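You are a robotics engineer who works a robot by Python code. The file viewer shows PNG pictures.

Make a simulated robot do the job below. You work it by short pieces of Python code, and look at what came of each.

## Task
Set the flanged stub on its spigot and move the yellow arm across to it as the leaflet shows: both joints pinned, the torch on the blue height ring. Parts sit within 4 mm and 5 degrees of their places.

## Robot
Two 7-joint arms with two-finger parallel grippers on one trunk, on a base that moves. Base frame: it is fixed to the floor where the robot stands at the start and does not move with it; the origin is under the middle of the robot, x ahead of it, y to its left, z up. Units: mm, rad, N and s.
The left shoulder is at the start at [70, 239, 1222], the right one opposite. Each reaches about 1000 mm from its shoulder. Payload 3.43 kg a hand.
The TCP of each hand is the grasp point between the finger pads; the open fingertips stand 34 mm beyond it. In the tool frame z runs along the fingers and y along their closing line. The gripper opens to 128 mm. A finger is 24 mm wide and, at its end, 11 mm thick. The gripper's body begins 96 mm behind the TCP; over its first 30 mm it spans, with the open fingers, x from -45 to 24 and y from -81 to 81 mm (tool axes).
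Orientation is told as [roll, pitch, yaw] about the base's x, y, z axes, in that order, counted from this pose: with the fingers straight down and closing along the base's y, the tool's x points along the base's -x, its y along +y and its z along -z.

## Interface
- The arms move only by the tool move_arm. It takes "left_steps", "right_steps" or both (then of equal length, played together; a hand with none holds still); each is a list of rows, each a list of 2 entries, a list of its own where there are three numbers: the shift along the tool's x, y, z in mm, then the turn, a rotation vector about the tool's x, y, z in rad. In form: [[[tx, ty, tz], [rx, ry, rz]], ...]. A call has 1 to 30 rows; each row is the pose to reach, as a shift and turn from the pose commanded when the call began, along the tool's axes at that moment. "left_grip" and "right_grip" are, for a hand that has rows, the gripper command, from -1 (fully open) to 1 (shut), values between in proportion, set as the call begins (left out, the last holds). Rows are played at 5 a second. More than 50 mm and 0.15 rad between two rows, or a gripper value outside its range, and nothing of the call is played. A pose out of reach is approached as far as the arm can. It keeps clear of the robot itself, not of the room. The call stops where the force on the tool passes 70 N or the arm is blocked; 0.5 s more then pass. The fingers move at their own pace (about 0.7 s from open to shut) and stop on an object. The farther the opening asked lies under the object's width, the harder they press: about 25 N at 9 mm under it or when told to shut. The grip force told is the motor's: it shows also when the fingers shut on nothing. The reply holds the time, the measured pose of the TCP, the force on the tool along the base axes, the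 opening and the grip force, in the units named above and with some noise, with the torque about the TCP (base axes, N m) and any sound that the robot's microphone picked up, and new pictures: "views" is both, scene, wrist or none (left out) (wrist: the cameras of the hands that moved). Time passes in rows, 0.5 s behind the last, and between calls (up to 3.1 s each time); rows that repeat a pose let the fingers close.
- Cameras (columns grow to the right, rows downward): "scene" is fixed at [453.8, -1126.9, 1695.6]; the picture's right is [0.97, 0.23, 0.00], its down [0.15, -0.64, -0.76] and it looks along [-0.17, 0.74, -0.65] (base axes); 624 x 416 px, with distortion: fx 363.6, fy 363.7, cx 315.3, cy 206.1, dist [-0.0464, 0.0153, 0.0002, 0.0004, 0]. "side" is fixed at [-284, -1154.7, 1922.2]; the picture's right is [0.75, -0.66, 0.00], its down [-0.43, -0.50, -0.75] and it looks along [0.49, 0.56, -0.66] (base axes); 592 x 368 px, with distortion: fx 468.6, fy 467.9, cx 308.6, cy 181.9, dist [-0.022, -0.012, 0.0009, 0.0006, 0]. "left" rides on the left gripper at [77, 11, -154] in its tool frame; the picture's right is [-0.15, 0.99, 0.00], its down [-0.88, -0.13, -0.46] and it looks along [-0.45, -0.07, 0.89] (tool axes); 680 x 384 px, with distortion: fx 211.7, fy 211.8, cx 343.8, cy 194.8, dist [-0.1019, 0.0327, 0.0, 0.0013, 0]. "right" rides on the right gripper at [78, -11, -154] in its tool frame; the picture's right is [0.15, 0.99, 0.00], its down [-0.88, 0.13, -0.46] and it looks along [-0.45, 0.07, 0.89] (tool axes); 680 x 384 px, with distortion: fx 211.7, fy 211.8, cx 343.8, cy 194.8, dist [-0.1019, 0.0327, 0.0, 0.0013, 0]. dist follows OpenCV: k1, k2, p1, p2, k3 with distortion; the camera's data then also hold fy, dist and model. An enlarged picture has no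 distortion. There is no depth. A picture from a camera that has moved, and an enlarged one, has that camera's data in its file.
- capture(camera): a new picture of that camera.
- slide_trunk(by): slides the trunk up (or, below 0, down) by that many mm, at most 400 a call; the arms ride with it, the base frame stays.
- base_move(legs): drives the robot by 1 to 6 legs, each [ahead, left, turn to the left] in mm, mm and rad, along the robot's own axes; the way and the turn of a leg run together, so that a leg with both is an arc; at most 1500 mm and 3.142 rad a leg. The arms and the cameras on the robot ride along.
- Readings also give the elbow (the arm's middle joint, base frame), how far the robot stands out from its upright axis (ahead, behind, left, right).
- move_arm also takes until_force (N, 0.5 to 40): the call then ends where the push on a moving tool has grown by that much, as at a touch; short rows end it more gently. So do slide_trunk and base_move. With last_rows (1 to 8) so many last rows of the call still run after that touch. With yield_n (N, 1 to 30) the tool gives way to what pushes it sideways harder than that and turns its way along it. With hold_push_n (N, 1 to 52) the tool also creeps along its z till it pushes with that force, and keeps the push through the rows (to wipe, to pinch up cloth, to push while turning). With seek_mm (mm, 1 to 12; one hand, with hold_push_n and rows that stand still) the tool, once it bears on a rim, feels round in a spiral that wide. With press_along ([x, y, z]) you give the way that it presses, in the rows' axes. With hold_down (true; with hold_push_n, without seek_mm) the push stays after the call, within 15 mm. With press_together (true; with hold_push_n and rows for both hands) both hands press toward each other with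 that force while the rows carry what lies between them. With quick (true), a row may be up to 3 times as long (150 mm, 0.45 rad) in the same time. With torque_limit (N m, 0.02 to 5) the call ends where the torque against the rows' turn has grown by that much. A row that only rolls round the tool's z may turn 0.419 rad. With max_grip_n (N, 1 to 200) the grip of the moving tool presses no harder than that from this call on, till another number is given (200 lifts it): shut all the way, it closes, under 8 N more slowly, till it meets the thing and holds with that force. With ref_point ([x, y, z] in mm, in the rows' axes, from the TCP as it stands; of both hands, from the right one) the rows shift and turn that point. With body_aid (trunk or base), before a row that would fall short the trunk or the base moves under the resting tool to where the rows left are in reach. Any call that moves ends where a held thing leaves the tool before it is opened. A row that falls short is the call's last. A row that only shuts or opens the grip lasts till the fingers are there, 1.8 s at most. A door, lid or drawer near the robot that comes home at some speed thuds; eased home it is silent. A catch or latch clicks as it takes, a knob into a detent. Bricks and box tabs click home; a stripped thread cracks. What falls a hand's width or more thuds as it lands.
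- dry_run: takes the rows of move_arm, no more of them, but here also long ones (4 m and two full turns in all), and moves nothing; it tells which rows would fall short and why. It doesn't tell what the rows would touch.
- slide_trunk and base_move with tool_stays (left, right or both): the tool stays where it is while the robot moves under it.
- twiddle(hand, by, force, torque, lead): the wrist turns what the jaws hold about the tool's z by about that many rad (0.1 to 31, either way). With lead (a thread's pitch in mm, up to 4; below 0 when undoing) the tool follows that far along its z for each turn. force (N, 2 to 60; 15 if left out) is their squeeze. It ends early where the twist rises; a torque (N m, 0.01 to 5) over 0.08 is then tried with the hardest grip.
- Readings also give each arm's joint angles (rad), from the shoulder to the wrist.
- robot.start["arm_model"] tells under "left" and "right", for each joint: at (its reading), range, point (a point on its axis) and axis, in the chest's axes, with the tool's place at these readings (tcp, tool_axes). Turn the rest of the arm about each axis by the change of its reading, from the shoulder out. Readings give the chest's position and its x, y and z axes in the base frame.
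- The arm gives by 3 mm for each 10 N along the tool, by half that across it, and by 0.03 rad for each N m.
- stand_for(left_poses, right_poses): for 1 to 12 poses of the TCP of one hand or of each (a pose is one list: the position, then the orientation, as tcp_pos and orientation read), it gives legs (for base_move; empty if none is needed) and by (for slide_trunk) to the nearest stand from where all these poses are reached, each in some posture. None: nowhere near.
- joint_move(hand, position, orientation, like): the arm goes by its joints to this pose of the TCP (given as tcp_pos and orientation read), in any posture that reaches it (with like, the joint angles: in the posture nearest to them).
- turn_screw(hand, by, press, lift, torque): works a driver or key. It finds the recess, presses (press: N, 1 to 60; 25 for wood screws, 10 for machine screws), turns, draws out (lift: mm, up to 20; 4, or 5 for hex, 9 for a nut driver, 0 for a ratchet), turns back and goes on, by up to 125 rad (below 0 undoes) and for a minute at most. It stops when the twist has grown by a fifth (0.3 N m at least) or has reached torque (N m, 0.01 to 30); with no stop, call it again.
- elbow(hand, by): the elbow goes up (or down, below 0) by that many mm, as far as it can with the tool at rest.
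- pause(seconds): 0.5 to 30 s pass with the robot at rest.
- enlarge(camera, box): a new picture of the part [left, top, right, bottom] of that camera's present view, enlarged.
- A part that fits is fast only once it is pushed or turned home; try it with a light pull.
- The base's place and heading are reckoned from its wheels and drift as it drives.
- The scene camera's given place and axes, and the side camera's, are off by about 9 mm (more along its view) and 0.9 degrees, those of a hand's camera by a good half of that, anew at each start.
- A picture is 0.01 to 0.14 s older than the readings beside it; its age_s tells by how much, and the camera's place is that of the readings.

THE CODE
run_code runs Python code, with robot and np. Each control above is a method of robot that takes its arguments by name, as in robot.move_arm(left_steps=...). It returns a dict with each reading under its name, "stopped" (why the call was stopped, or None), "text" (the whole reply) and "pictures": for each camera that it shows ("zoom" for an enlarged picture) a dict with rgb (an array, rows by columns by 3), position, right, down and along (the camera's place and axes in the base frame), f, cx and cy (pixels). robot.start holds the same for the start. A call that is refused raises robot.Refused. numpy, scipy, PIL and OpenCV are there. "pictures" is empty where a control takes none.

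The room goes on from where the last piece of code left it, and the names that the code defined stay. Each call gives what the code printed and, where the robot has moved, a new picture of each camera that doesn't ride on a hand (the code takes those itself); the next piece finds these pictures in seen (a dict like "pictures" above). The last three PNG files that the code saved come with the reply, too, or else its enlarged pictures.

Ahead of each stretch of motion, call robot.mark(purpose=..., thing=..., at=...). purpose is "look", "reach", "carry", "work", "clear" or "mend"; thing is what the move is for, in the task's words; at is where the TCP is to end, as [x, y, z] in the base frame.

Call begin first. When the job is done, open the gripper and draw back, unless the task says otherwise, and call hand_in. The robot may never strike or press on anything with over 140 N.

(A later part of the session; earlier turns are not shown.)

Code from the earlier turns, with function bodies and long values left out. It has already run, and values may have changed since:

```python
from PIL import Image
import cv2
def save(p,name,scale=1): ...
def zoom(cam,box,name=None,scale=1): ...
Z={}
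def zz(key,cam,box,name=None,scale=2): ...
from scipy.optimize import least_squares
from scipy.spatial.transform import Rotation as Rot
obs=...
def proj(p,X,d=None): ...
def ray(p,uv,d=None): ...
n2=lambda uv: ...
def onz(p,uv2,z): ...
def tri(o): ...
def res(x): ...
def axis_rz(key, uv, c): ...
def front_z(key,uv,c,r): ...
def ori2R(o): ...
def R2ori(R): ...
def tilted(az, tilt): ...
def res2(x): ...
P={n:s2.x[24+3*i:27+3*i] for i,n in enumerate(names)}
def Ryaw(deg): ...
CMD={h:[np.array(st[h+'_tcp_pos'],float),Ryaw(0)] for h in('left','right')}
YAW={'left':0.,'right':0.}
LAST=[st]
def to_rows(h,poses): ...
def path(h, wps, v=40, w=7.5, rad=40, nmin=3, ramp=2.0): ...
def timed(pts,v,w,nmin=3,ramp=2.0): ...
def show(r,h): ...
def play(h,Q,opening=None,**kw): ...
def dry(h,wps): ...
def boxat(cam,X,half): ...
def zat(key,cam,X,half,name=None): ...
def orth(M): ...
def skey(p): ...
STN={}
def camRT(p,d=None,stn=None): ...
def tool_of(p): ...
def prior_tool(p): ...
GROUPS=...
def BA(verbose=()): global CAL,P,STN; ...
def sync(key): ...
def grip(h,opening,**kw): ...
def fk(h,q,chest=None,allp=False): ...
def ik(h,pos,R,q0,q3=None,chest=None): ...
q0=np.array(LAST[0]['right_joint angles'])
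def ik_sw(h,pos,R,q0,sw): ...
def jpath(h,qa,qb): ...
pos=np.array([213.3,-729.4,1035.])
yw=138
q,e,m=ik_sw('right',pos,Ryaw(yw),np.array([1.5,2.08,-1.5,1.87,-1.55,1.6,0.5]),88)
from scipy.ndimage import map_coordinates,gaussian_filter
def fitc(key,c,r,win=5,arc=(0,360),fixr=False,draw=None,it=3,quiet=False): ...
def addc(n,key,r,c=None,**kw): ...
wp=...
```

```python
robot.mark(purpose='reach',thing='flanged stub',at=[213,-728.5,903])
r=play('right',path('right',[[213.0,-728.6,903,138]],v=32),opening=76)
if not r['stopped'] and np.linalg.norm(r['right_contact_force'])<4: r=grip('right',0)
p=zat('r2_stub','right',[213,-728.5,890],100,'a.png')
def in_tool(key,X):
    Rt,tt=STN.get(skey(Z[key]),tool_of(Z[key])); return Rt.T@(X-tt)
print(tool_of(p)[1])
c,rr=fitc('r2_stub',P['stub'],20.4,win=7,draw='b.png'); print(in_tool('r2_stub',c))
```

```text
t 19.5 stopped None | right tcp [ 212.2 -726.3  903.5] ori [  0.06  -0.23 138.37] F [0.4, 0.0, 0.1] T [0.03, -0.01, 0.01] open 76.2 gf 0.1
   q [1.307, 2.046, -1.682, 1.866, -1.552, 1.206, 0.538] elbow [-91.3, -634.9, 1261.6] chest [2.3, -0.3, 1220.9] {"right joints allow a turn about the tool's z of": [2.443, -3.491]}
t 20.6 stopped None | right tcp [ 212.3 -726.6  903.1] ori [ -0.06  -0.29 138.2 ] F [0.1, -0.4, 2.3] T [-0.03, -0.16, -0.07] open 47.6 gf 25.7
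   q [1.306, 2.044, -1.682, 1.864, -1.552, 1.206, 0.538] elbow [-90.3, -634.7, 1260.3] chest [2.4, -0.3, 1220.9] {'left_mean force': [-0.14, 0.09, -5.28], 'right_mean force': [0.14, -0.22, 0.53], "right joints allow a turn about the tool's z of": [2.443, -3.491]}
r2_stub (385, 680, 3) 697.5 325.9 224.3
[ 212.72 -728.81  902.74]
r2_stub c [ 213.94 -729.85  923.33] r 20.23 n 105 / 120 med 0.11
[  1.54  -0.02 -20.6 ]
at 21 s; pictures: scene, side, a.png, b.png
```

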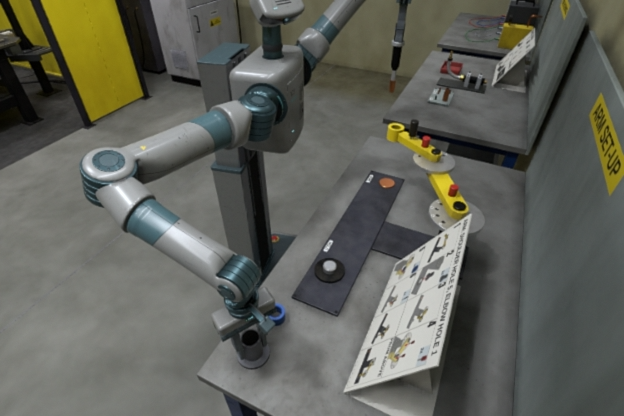

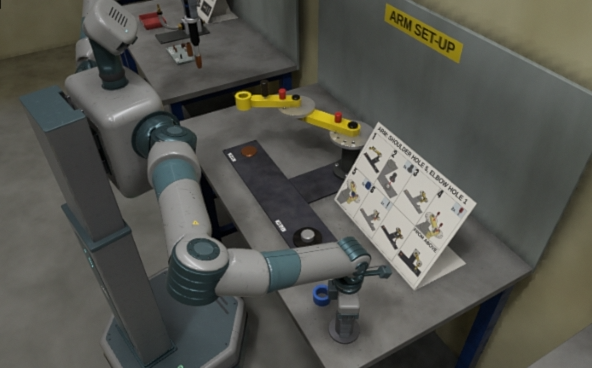

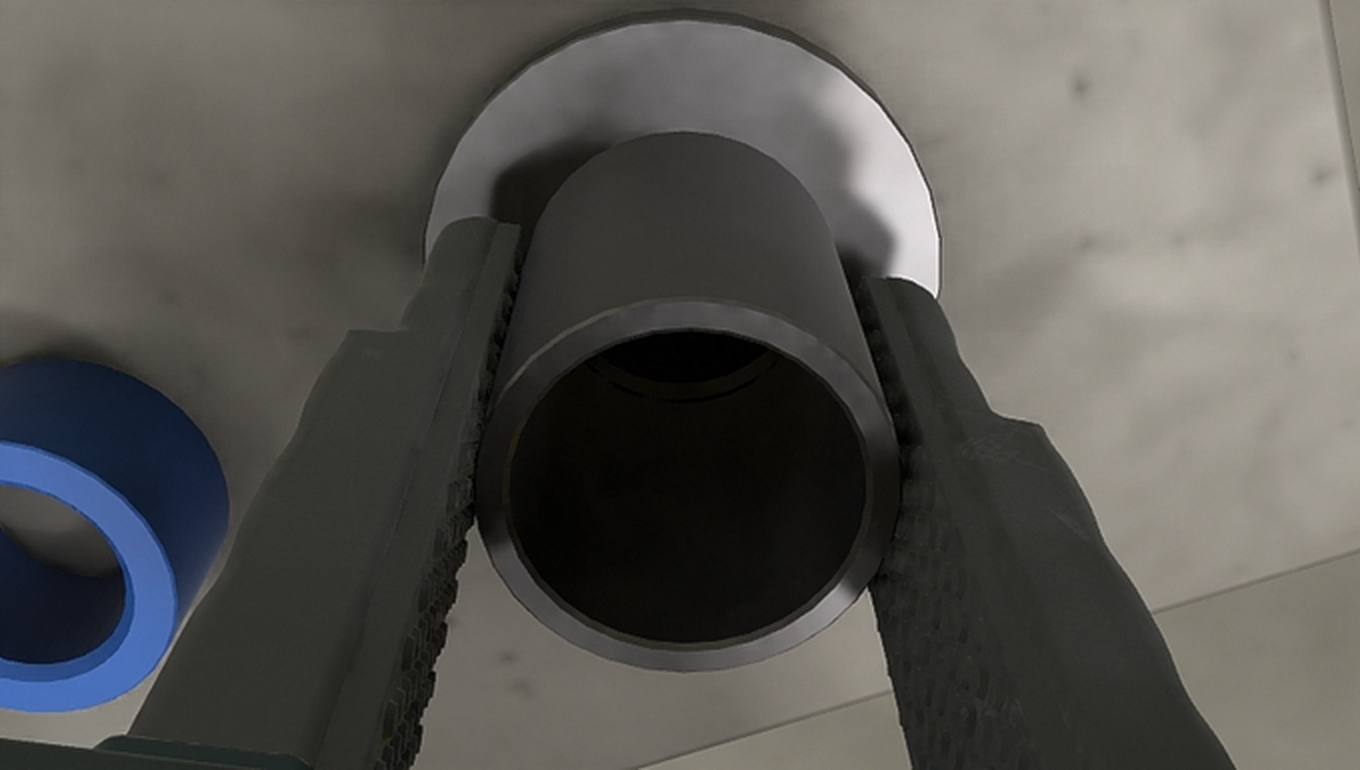

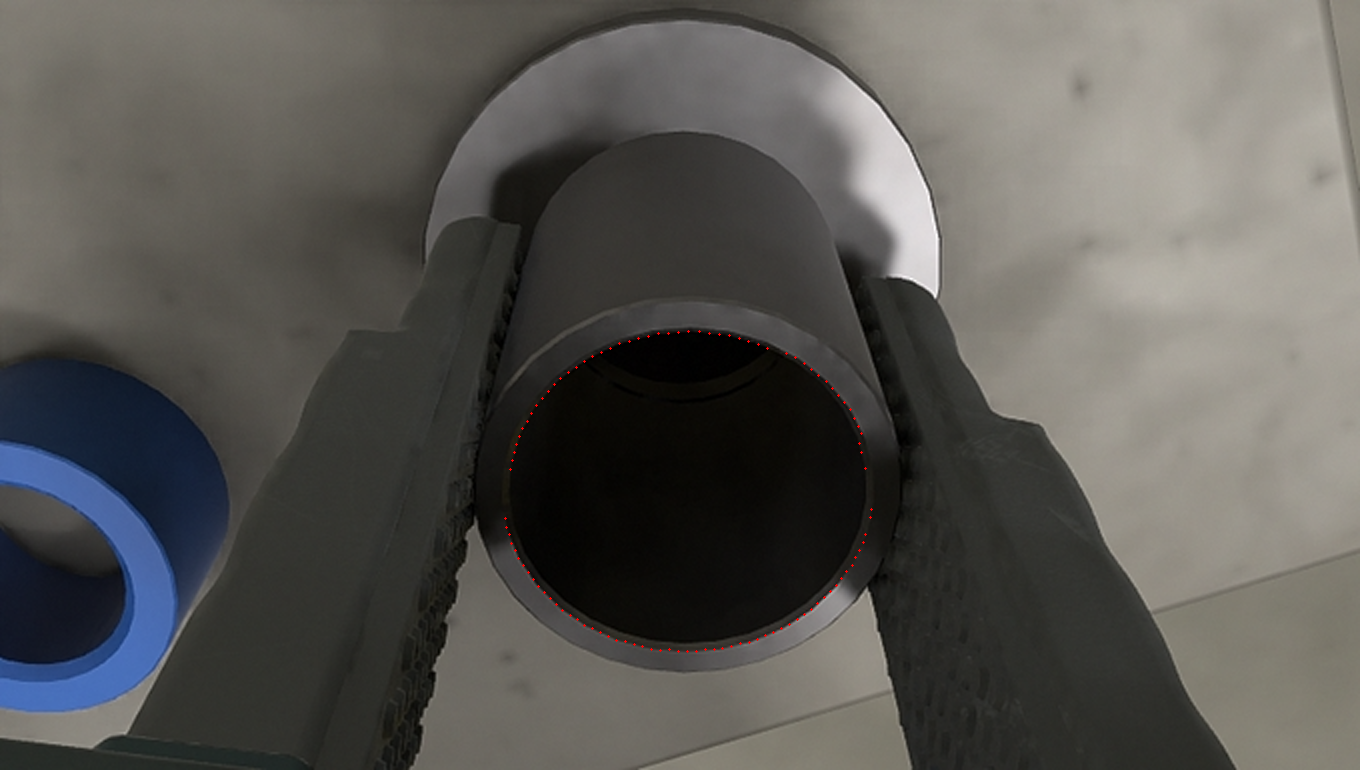

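```python
c,rr=fitc('r2_stub',[213.7,-729.6,856.5],39.6,win=3,arc=(-125,45)); print(in_tool('r2_stub',c))
robot.mark(purpose='carry',thing='flanged stub',at=[341,-438.5,923])
r=play('right',path('right',[[213,-728.6,972,138],[341.2,-439.2,972,138],[341.2,-439.2,950,138]],v=40,rad=[35,22]))
p=zat('r3_stub','right',[341,-438,915],110,'a.png')
zat('sc4','scene',[341,-438,900],52,'b.png');zat('sd4','side',[341,-438,900],50,'c.png');
```

```text
r2_stub c [ 214.28 -729.9   856.5 ] r 39.18 n 58 / 57 med 0.06
[ 2.02 -0.3  46.23]
t 23.5 stopped stopped in row 12 (right hand): the held thing left the tool; the commanded pose is now the measured one | right tcp [ 337.7 -437.1  953.3] ori [  0.23  -0.06 138.2 ] F [-0.3, 0.3, -0.1] T [-0.01, -0.01, 0.01] open 0.0 gf 19.4
   q [1.281, 1.59, -1.408, 2.449, -1.665, 1.489, 1.592] elbow [93.4, -669.3, 1221.2] chest [1.8, -1.6, 1223.5] {"right joints allow a turn about the tool's z of": [1.396, -4.538], 'stopped in row 12 (right hand)': 'the held thing left the tool; the commanded pose is now the measured one'}
r3_stub (385, 680, 3) 628.2 333.7 260.6
sc4 (414, 624, 3) 2169.3 223.9 -124.6
sd4 (373, 592, 3) 2773.0 305.6 -98.6
at 23 s; pictures: scene, side, a.png, b.png, c.png
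```

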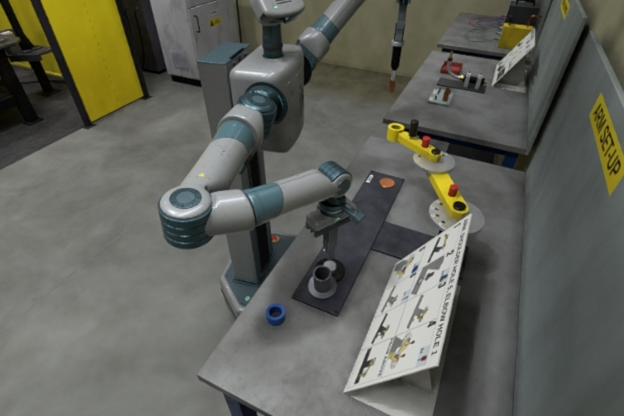

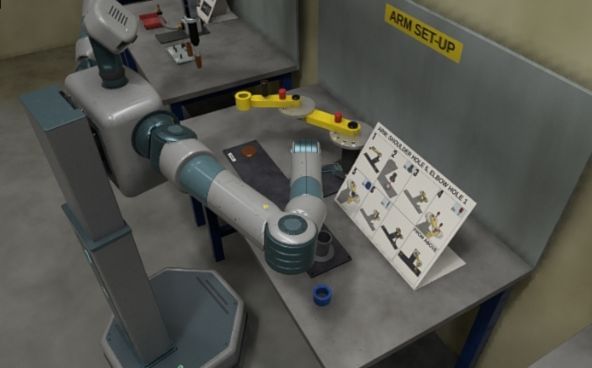

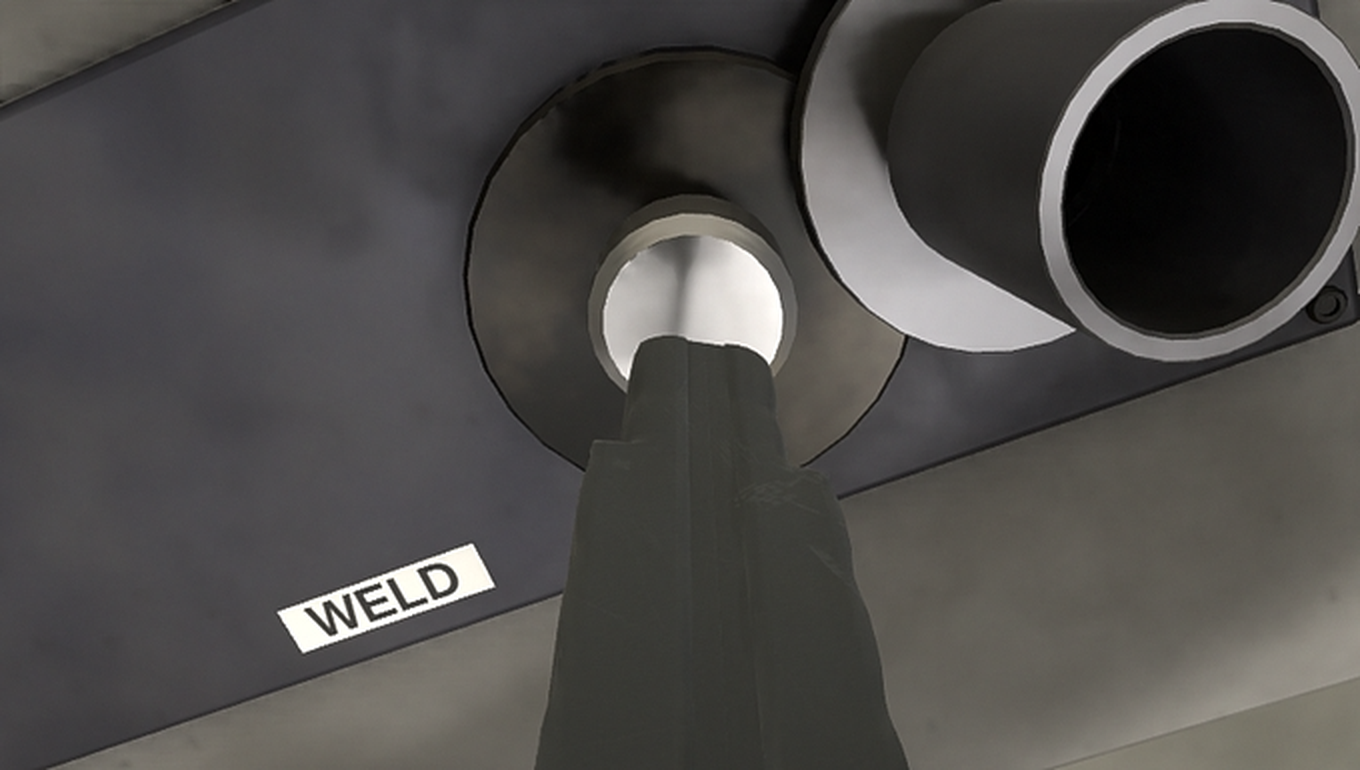

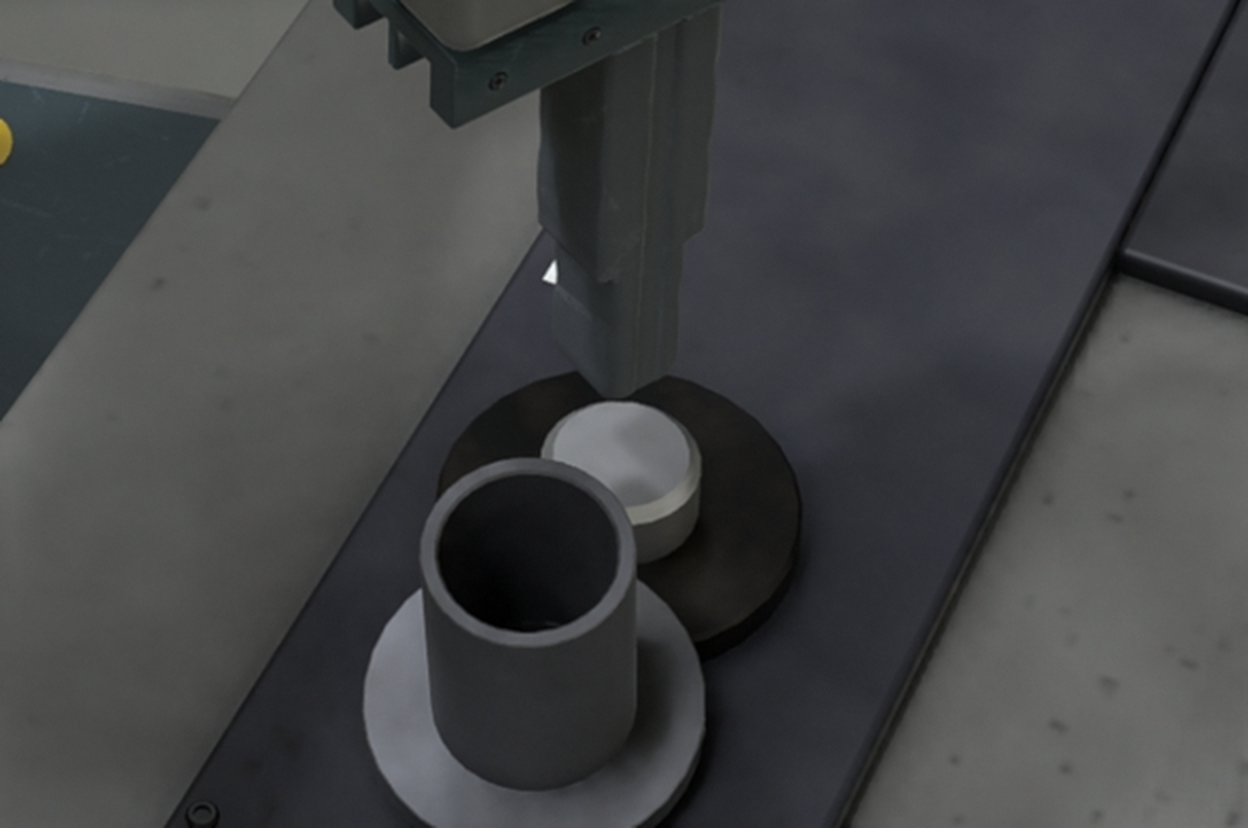

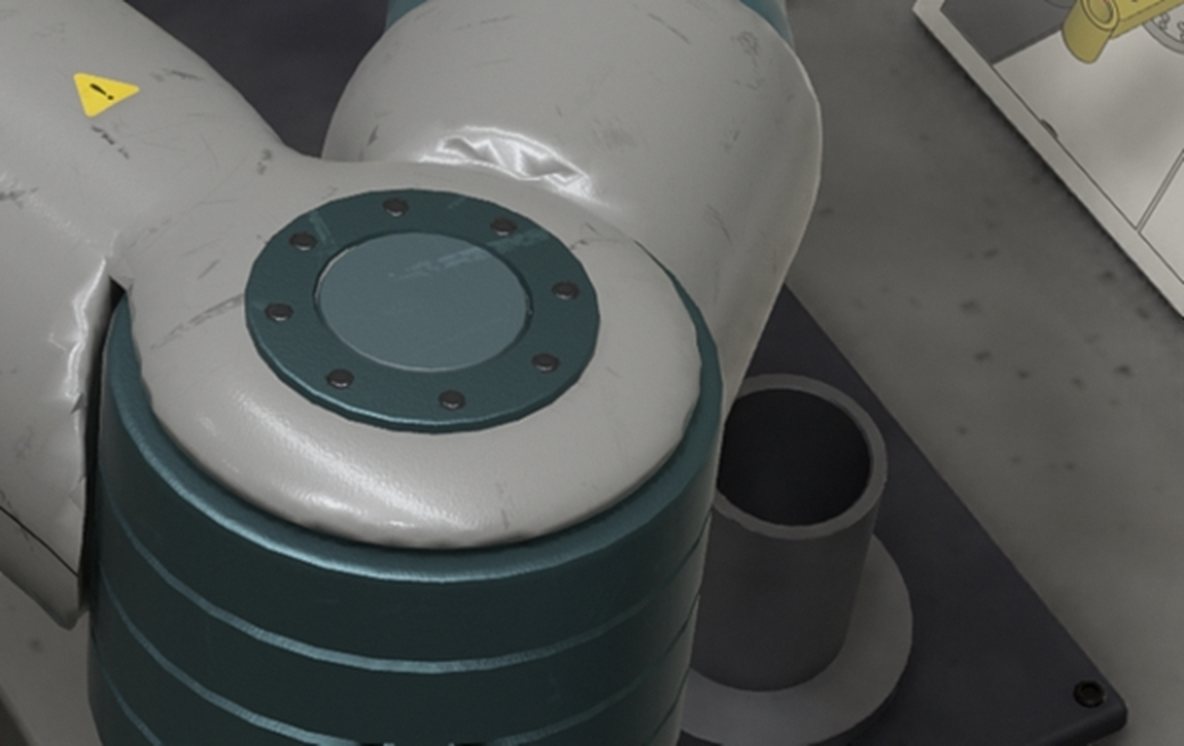

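```python
print(r['text'])
zat('r3b','right',[325,-505,900],110,'a.png')
p=zz('l4','left',[254,141,434,243],'b.png'); p['read']=LAST[0]
zat('sc5','scene',[290,-540,880],62,'c.png')
fitc('sc5',P['ring'],25,win=4); print(P['ring'])
```

```text
time_s: 23.5
left_tcp_pos: [431.1, 251.7, 1360.0]
left_orientation: [0.0, -0.004, 0.0]
left_contact_force: [-0.5, 0.3, -5.7]
left_torque: [0.04, 0.01, -0.01]
left_opening: 31.3
left_grasp_force: 25.4
left_joint angles: [2.478, 0.805, -1.712, 1.859, -0.815, 1.874, -2.012]
left_elbow: [271.2, 532.1, 1474.8]
right_tcp_pos: [337.7, -437.1, 953.3]
right_orientation: [0.004, -0.001, 2.412]
right_contact_force: [-0.3, 0.3, -0.1]
right_torque: [-0.01, -0.01, 0.01]
right_opening: 0.0
right_grasp_force: 19.4
right_joint angles: [1.281, 1.59, -1.408, 2.449, -1.665, 1.489, 1.592]
right_elbow: [93.4, -669.3, 1221.2]
right joints allow a turn about the tool's z of: [1.396, -4.538]
trunk travel left (down, up): [-704.0, 236.0]
robot x, y, heading: [-0.2, -1.0, 0.001]
stands out: [482.0, 299.0, 601.0, 743.0]
chest position: [1.8, -1.6, 1223.5]
chest axes: [[1.0, 0.0, -0.0023], [0.0, 1.0, 0.0006], [0.0023, -0.0006, 1.0]]
stopped in row 12 (right hand): the held thing left the tool; the commanded pose is now the measured one
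r3b (385, 680, 3) 611.8 128.7 344.3
l4 (385, 680, 3) 779.2 339.7 202.9
sc5 (414, 624, 3) 1794.4 373.3 -211.8
sc5 c [ 235.22 -619.82  878.36] r 24.78 n 118 / 120 med 0.11
[ 235.44 -619.65  878.36]
at 23 s; pictures: a.png, b.png, c.png
```

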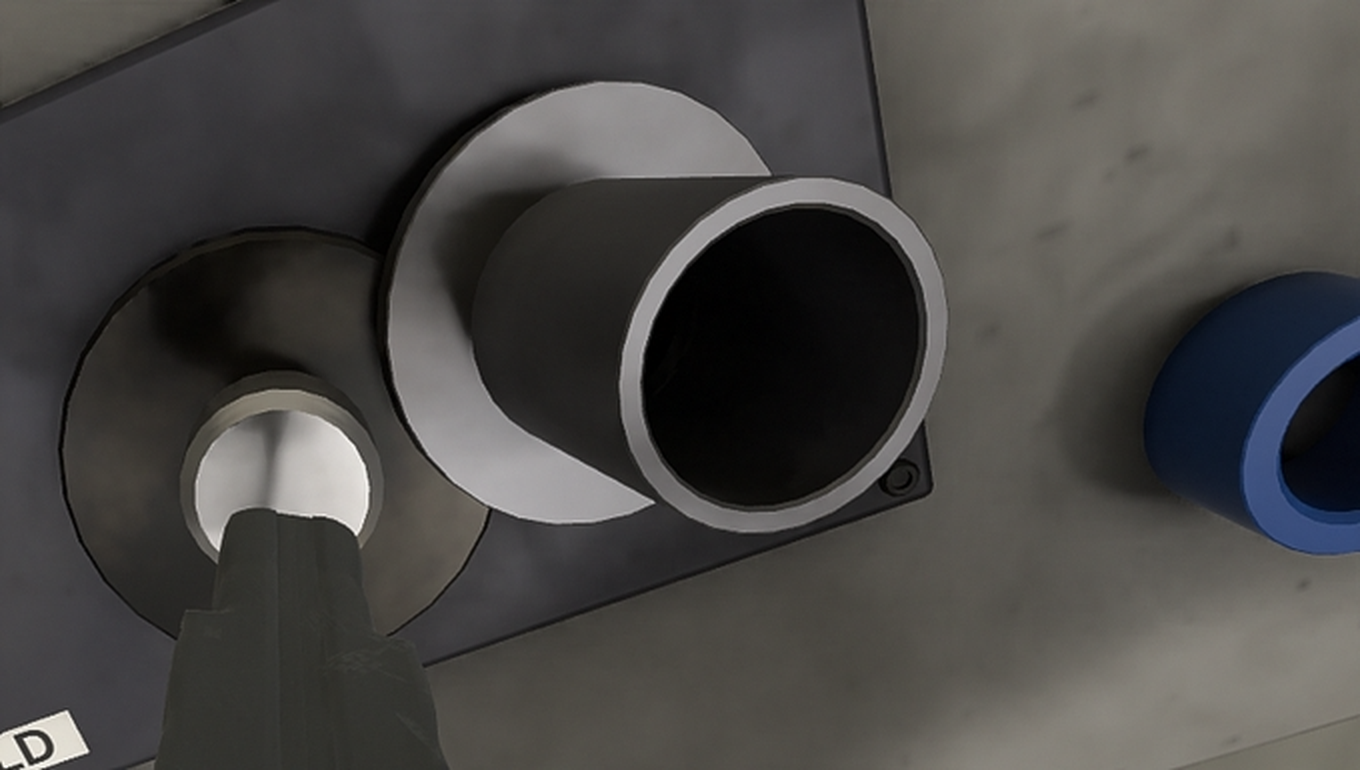

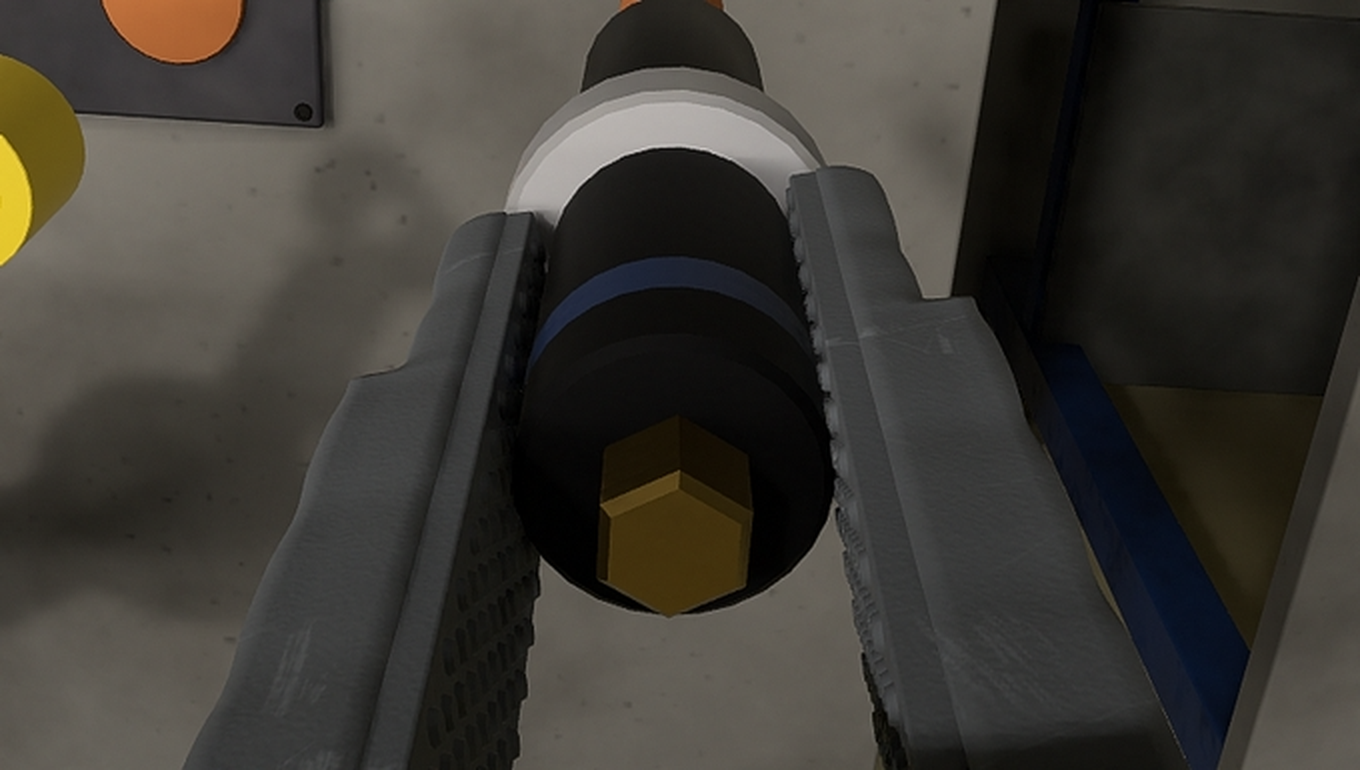

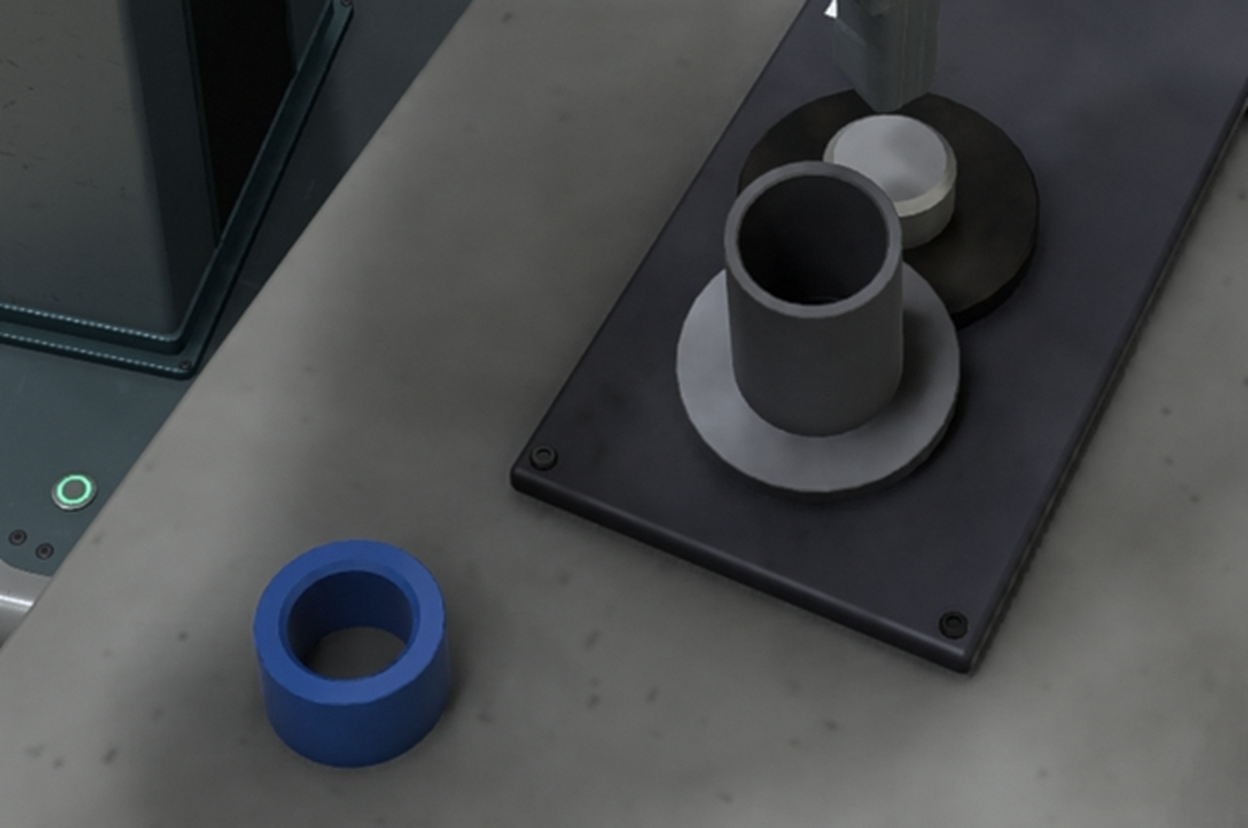

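```python
addc('spig','r3_stub',16.6,win=6,arc=(-150,60),fixr=True)
obs['scrA']['r3b']=(901,477); obs['weld3']['r3_stub']=(472,543); obs['weld4']['r3_stub']=(496,587)
for n,a,b in [('weld1',(303,653),(1151,202)),('weld2',(277,612),(1159,255))]: obs[n]={'r3_stub':a,'l_spig':b}; GROUPS[1].append(n)
addc('ring','r3b',25,win=6,fixr=True,arc=(-20,160))
BA(['spig','ring','weld3','scrA'])
def edges(key,c,ax,r,win,arc=(0,360),step=4):
    p=Z[key]; 
    if 'g' not in p: p['g']=gaussian_filter(np.sqrt(p['rgb'].astype(float)),(0.7,0.7,0))
    im=p['g'];H,W=im.shape[:2]; e1=np.array([1,0,0.])-ax*ax[0]; e1/=np.linalg.norm(e1); e2=np.cross(ax,e1)
    th=np.radians(np.arange(arc[0],arc[1],step)); U=np.cos(th)[:,None]*e1+np.sin(th)[:,None]*e2
    a=proj(p,c+r*U); n=proj(p,c+(r+.5)*U)-a; n/=np.linalg.norm(n,axis=1)[:,None]; ss=np.arange(-win,win+.01,.2); E=[]
    for ai,ni in zip(a,n):
        q=ai+ss[:,None]*ni
        if q.min()<1 or q[:,0].max()>W-2 or q[:,1].max()>H-2: continue
        g=np.linalg.norm([map_coordinates(im[...,ch],(q+.5*ni).T[::-1],order=1)-map_coordinates(im[...,ch],(q-.5*ni).T[::-1],order=1) for ch in range(3)],axis=0); j=g.argmax()
        if 0<j<len(ss)-1 and g[j]>.15: E.append(q[j])
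    return np.array(E)
def fit_axis(top,ax,items,wins=(6,3,2)):
    x=np.array(list(top)+[ax[0]/ax[2],ax[1]/ax[2]],float)
    un=lambda x:(x[:3],np.array([x[3],x[4],1])/np.linalg.norm([x[3],x[4],1]))
    for w in wins:
        t0,a0=un(x); D=[]
        for key,d,r,arc in items:
            E=edges(key,t0-a0*d,a0,r,w,arc); D.append((camRT(Z[key])[1],np.array([ray(Z[key],e)[1] for e in E]),d,r))
        def f(x,split=False):
            t0,a0=un(x); out=[]
            for t,V,d,r in D:
                c=t0-a0*d; X=t+V*(((c-t)@a0)/(V@a0))[:,None]; out.append(np.linalg.norm(X-c,axis=1)-r)
            return out if split else np.concatenate(out)
        x=least_squares(f,x,loss='cauchy',f_scale=0.3,x_scale='jac').x
    print([(round(float(np.median(o)),2),round(float(np.median(abs(o-np.median(o)))),2),len(o)) for o in f(x,True)])
    return un(x)
top=tri({'r3b':(778,362),'sc4':(528,552),'sd4':(793,456)}); fl=tri({'r3b':(583,310),'sc5':(818,366)}); print(top,fl,np.linalg.norm(top-fl))
top,ax=fit_axis(top,(top-fl),[('r3b',0,20.4,(0,360)),('sc4',0,20.2,(0,360)),('sd4',0,20.1,(-150,100)),('r3b',67,39.5,(-70,150)),('sc5',67,39.5,(150,400))])
print(top,ax,np.degrees(np.arccos(ax[2])),top-75*ax,np.linalg.norm((top-75*ax-P['spig'])[:2]))
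```

```text
r3_stub c [ 341.49 -440.65  886.87] r 16.6 n 70 / 70 med 0.11
r3b c [ 235.49 -620.77  878.36] r 25.0 n 49 / 60 med 0.13
cost 26.65558904427065 323
scene [4.76 0.44 4.72] [ 0.62  0.03 -0.41]
side [ 1.99 -0.41 -8.53] [0.38 0.21 0.25]
left [-0.22  0.17  0.98] [ 0.01  0.35 -0.09]
right [-2.88  1.79 -0.87] [-0.02 -0.42 -0.24]
('left', 0.0) [ 521.43  -34.35 1309.96] [0.06 0.02 0.16] shift [-0.03 -0.87  0.01]
('right', 0.0) [  78.46 -571.86 1290.87] [ 0.16  0.17 -0.02] shift [-0.17  0.54 -0.07]
('right', 23.5) [ 338.39 -437.31  952.98] [  0.23  -0.07 138.11] shift [0.39 0.42 0.02]
('right', 17.5) [ 213.15 -730.31 1035.03] [ -0.02   0.14 137.76] shift [-0.02 -0.7   0.07]
('left', 2.7) [ 465.97   39.22 1228.81] [0.13 0.14 0.19] shift [-0.2   0.29 -0.03]
spig [ 341.7  -439.56  887.08] [0.3, 0.1, 0.2, 0.6, 0.3]
ring [ 235.31 -619.98  878.59] [0.3, 0.1, 0.3, 0.2, 0.5, 0.2]
weld3 [ 317.57 -365.62  858.94] [0.7, 0.8, 0.7, 0.3, 0.8, 0.4]
scrA [ 266.01 -545.64  860.07] [0.2, 0.2, 0.2, 0.4, 0.3, 0.4, 1.0]
[ 335.42 -516.18  938.73] [ 335.51 -504.27  868.97] 70.77397813638339
[(0.08, 0.09, 88), (-0.29, 0.15, 90), (-0.26, 0.11, 61), (0.14, 0.14, 55), (0.38, 0.15, 63)]
[ 334.72 -516.17  939.03] [-0.   -0.16  0.99] 9.343227221132148 [ 334.94 -503.99  865.03] 64.79018322200355
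at 23 s; pictures: none, as the robot has not moved
```

```python
from scipy.spatial.transform import Slerp
def playR(h,poses,opening=None,**kw):
    a={h+'_steps':to_rows(h,poses)}
    if opening is not None: a[h+'_grip']=float(1-opening/64)
    r=robot.move_arm(**a,**kw); LAST[0]=r
    if r['stopped']: CMD[h]=[np.array(r[h+'_tcp_pos'],float),ori2R(r[h+'_orientation'])]
    else: CMD[h]=[np.array(poses[-1][0],float),poses[-1][1]]
    y=float(np.degrees(R2ori(CMD[h][1])[2])); YAW[h]+=(y-YAW[h]+180)%360-180
    show(r,h); return r
def withR(h,Q,R1,a=0.,b=1.):
    S=Slerp([0,1],Rot.from_matrix([CMD[h][1],R1])); n=len(Q); u=np.clip((np.arange(1,n+1)/n-a)/(b-a),0,1); u=u*u*(3-2*u)
    return [(q[:3],S(ui).as_matrix()) for q,ui in zip(Q,u)]
def lean(ax): 
    v=np.cross([0,0,1.],ax); return Rot.from_rotvec(v/np.linalg.norm(v)*np.arccos(ax[2])).as_matrix()
Rs=lean(ax)@Ryaw(138)
robot.mark(purpose='mend',thing='flanged stub',at=[float(a) for a in top-28*ax])
hov=top+52*ax
r=playR('right',withR('right',path('right',[[338,-437,998,138],list(hov)+[138]],v=25,rad=30),Rs),opening=74)
p=zat('r4','right',top,90,'a.png')
t2,a2=fit_axis(top,ax,[('r4',0,20.45,(0,360)),('r4',67,39.6,(-110,30))],wins=(7,3,2))
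print(t2,a2,'in tool',in_tool('r4',t2),in_tool('r4',t2-67*a2))
```

```text
t 25.4 stopped None | right tcp [ 336.9 -523.4  990.9] ori [ -6.93  -6.13 138.25] F [-0.3, 0.1, 0.3] T [-0.06, -0.02, 0.01] open 74.1 gf 0.1
   q [1.304, 1.789, -1.353, 2.192, -1.4, 1.438, 1.127] elbow [13.4, -665.6, 1244.9] chest [2.1, -1.7, 1223.5] {"right joints allow a turn about the tool's z of": [1.745, -4.014]}
r4 (385, 680, 3) 776.6 320.3 281.1
[(0.01, 0.1, 89), (-0.02, 0.12, 35)]
[ 335.93 -516.68  939.85] [-0.01 -0.16  0.99] in tool [-0.79  0.49 51.49] [ -0.67   0.09 118.49]
at 25 s; pictures: scene, side, a.png
```

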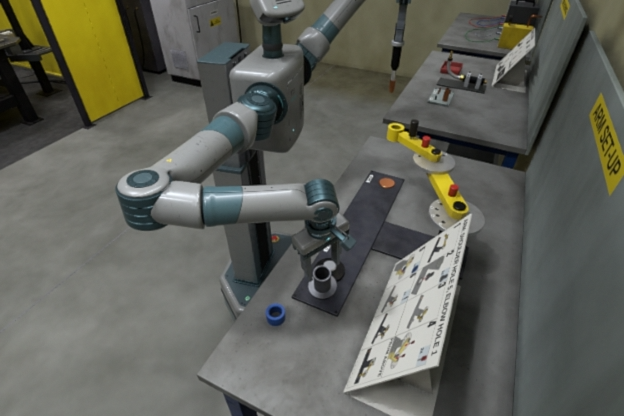

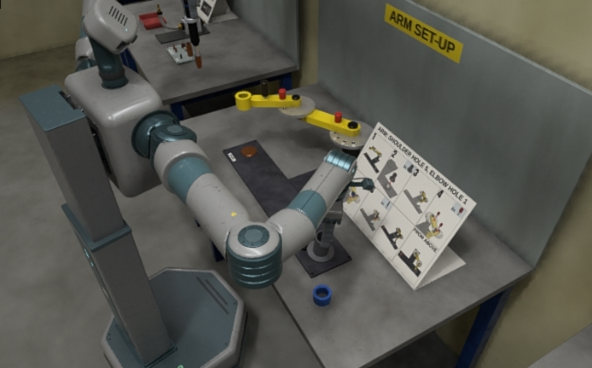

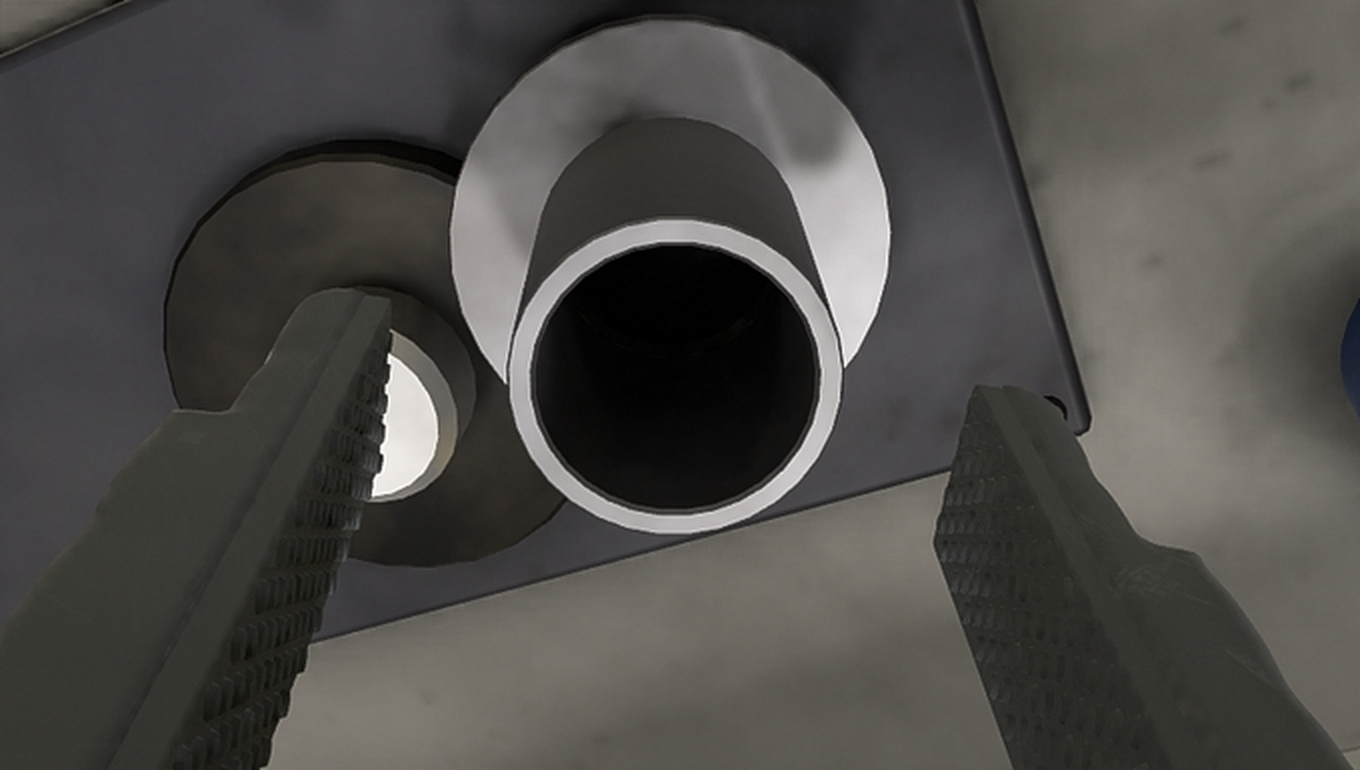

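```python
tgt=CMD['right'][0]+CMD['right'][1]@np.array([-0.6,0.3,79])
r=playR('right',withR('right',path('right',[list(tgt)+[YAW['right']]],v=22),Rs))
if not r['stopped'] and np.linalg.norm(r['right_contact_force'])<4: r=playR('right',[tuple(CMD['right'])],opening=0)
p=zat('r5','right',top-25*ax,100,'a.png')
t2,a2=fit_axis(top,ax,[('r5',0,20.45,(0,360)),('r5',67,39.6,(-110,30))],wins=(9,3,2))
print(t2,a2,'in tool',in_tool('r5',t2),in_tool('r5',t2-67*a2))
zat('sc6','scene',top-25*ax,52,'b.png');
```

```text
t 27.0 stopped None | right tcp [ 336.  -510.8  912.5] ori [ -6.76  -6.25 138.37] F [0.3, -0.4, 0.5] T [-0.01, -0.01, -0.02] open 74.1 gf 0.0
   q [1.283, 1.744, -1.581, 2.199, -1.555, 1.234, 1.162] elbow [30.5, -666.4, 1239.0] chest [2.8, -1.2, 1226.7] {"right joints allow a turn about the tool's z of": [1.745, -4.014]}
t 28.2 stopped None | right tcp [ 335.3 -511.   912.8] ori [ -7.1   -6.19 138.31] F [-0.1, 0.9, -0.1] T [-0.12, -0.01, 0.03] open 47.8 gf 24.7
   q [1.281, 1.747, -1.578, 2.201, -1.552, 1.23, 1.159] elbow [29.0, -668.5, 1238.9] chest [2.9, -1.2, 1226.7] {'left_mean force': [-0.03, 0.28, -5.39], 'right_mean force': [-0.05, -0.17, 0.04], "right joints allow a turn about the tool's z of": [1.745, -4.014]}
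r5 (385, 680, 3) 699.0 325.9 196.9
[(0.0, 0.07, 75), (-0.05, 0.08, 24)]
[ 335.43 -517.04  940.06] [-0.01 -0.16  0.99] in tool [ -0.55  -0.07 -26.74] [-0.09 -0.35 40.26]
sc6 (414, 624, 3) 2166.7 271.7 -220.3
at 28 s; pictures: scene, side, a.png, b.png
```

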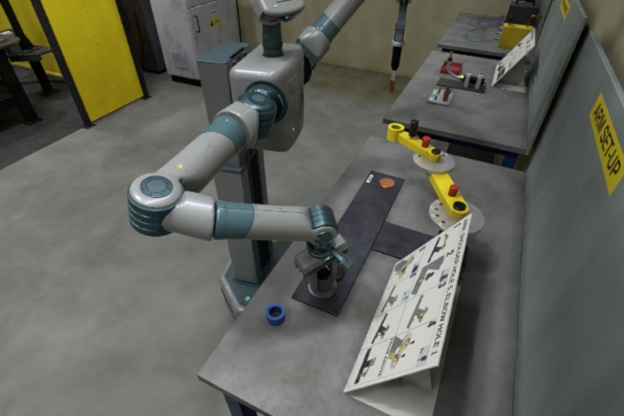

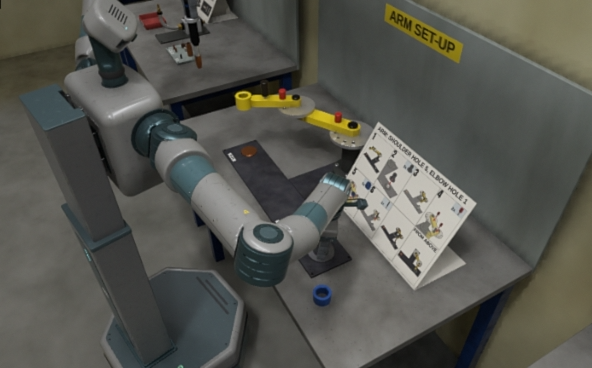

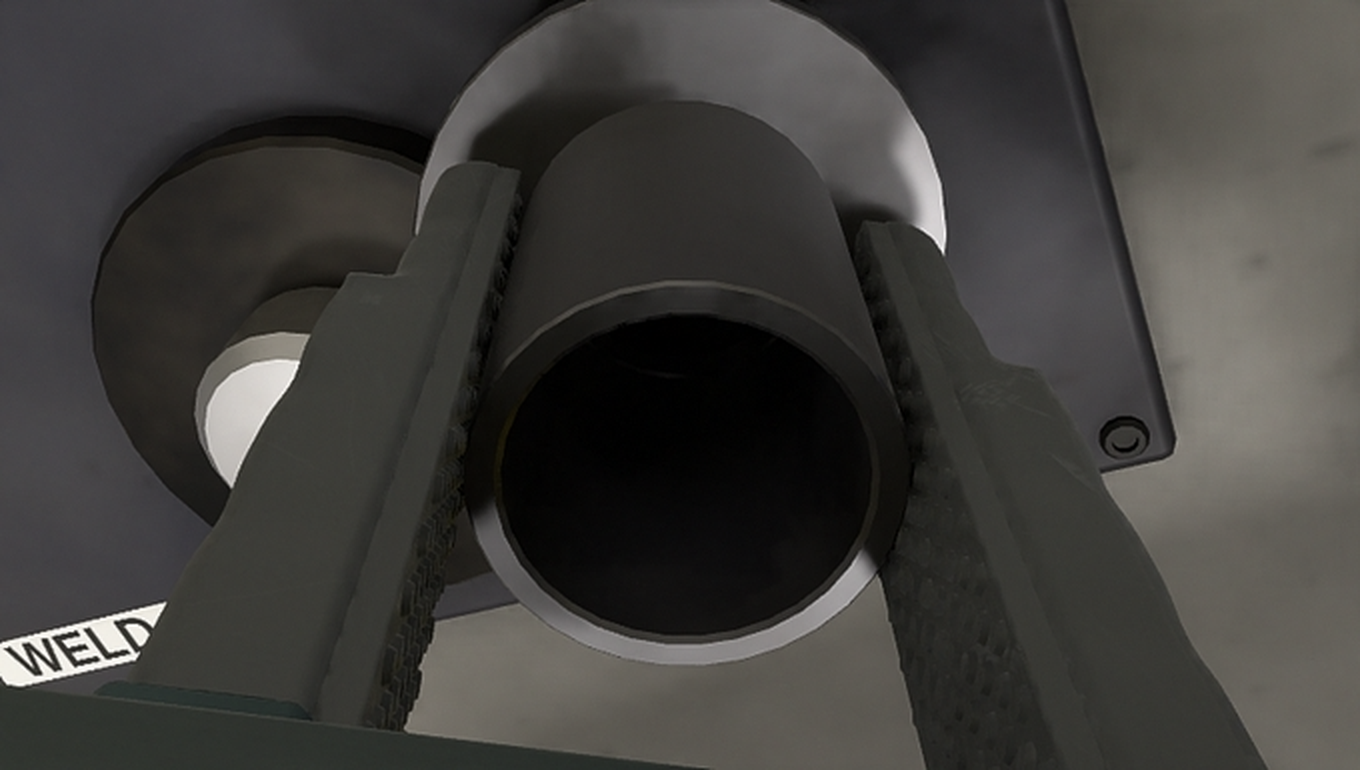

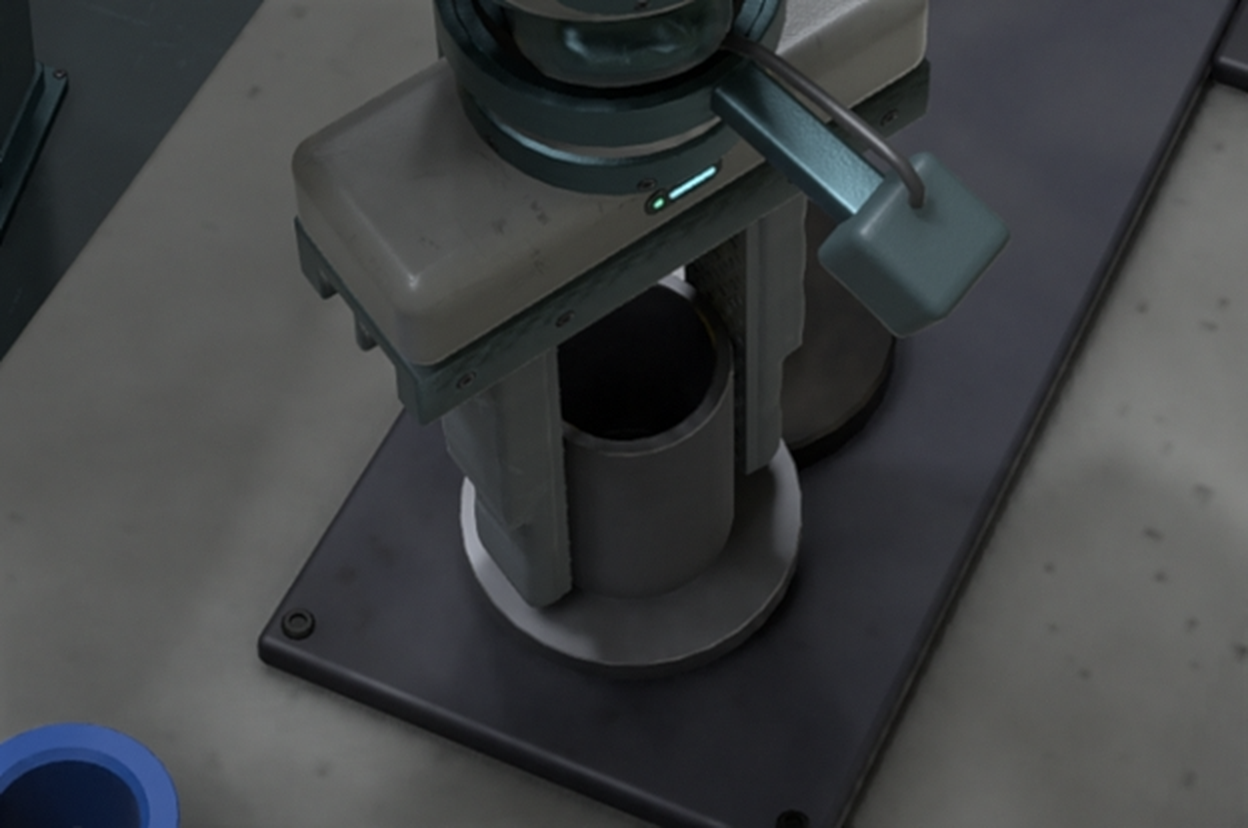

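```python
robot.mark(purpose='mend',thing='flanged stub',at=[341.7,-439.6,917])
c0=CMD['right'][0]
Q=path('right',[[c0[0],c0[1],c0[2]+15,138]],v=5,nmin=5)
r=playR('right',withR('right',Q,Ryaw(138),a=0.1))
def stub_in_hand(key,name,dz=-26.7):
    p=zz(key,'right',[244,115,444,228],name); p['read']=LAST[0]; Rt,tt=tool_of(p)
    t2,a2=fit_axis(tt+Rt@np.array([-0.5,0,dz]),-Rt[:,2],[(key,0,20.45,(0,360)),(key,67,39.6,(-110,30))],wins=(6,3,2))
    print('in tool',in_tool(key,t2),in_tool(key,t2-67*a2),tt)
stub_in_hand('r6','a.png')
zat('sc7','scene',top-25*ax,52,'b.png');
```

```text
t 29.8 stopped None | right tcp [ 335.6 -510.8  927.4] ori [  0.29   0.   137.85] F [0.0, -0.7, -4.9] T [0.0, 0.0, 0.0] open 47.8 gf 25.5
   q [1.281, 1.712, -1.522, 2.297, -1.702, 1.367, 1.333] elbow [43.2, -666.5, 1237.5] chest [3.2, -1.4, 1226.7] {"right joints allow a turn about the tool's z of": [1.571, -4.189]}
r6 (385, 680, 3) 694.8 340.1 272.3
[(-0.01, 0.1, 60), (0.0, 0.07, 35)]
in tool [ -0.88  -0.44 -25.42] [-0.07 -0.43 41.57] [ 335.8  -512.12  926.62]
sc7 (414, 624, 3) 2166.7 271.7 -220.3
at 30 s; pictures: scene, side, a.png, b.png
```

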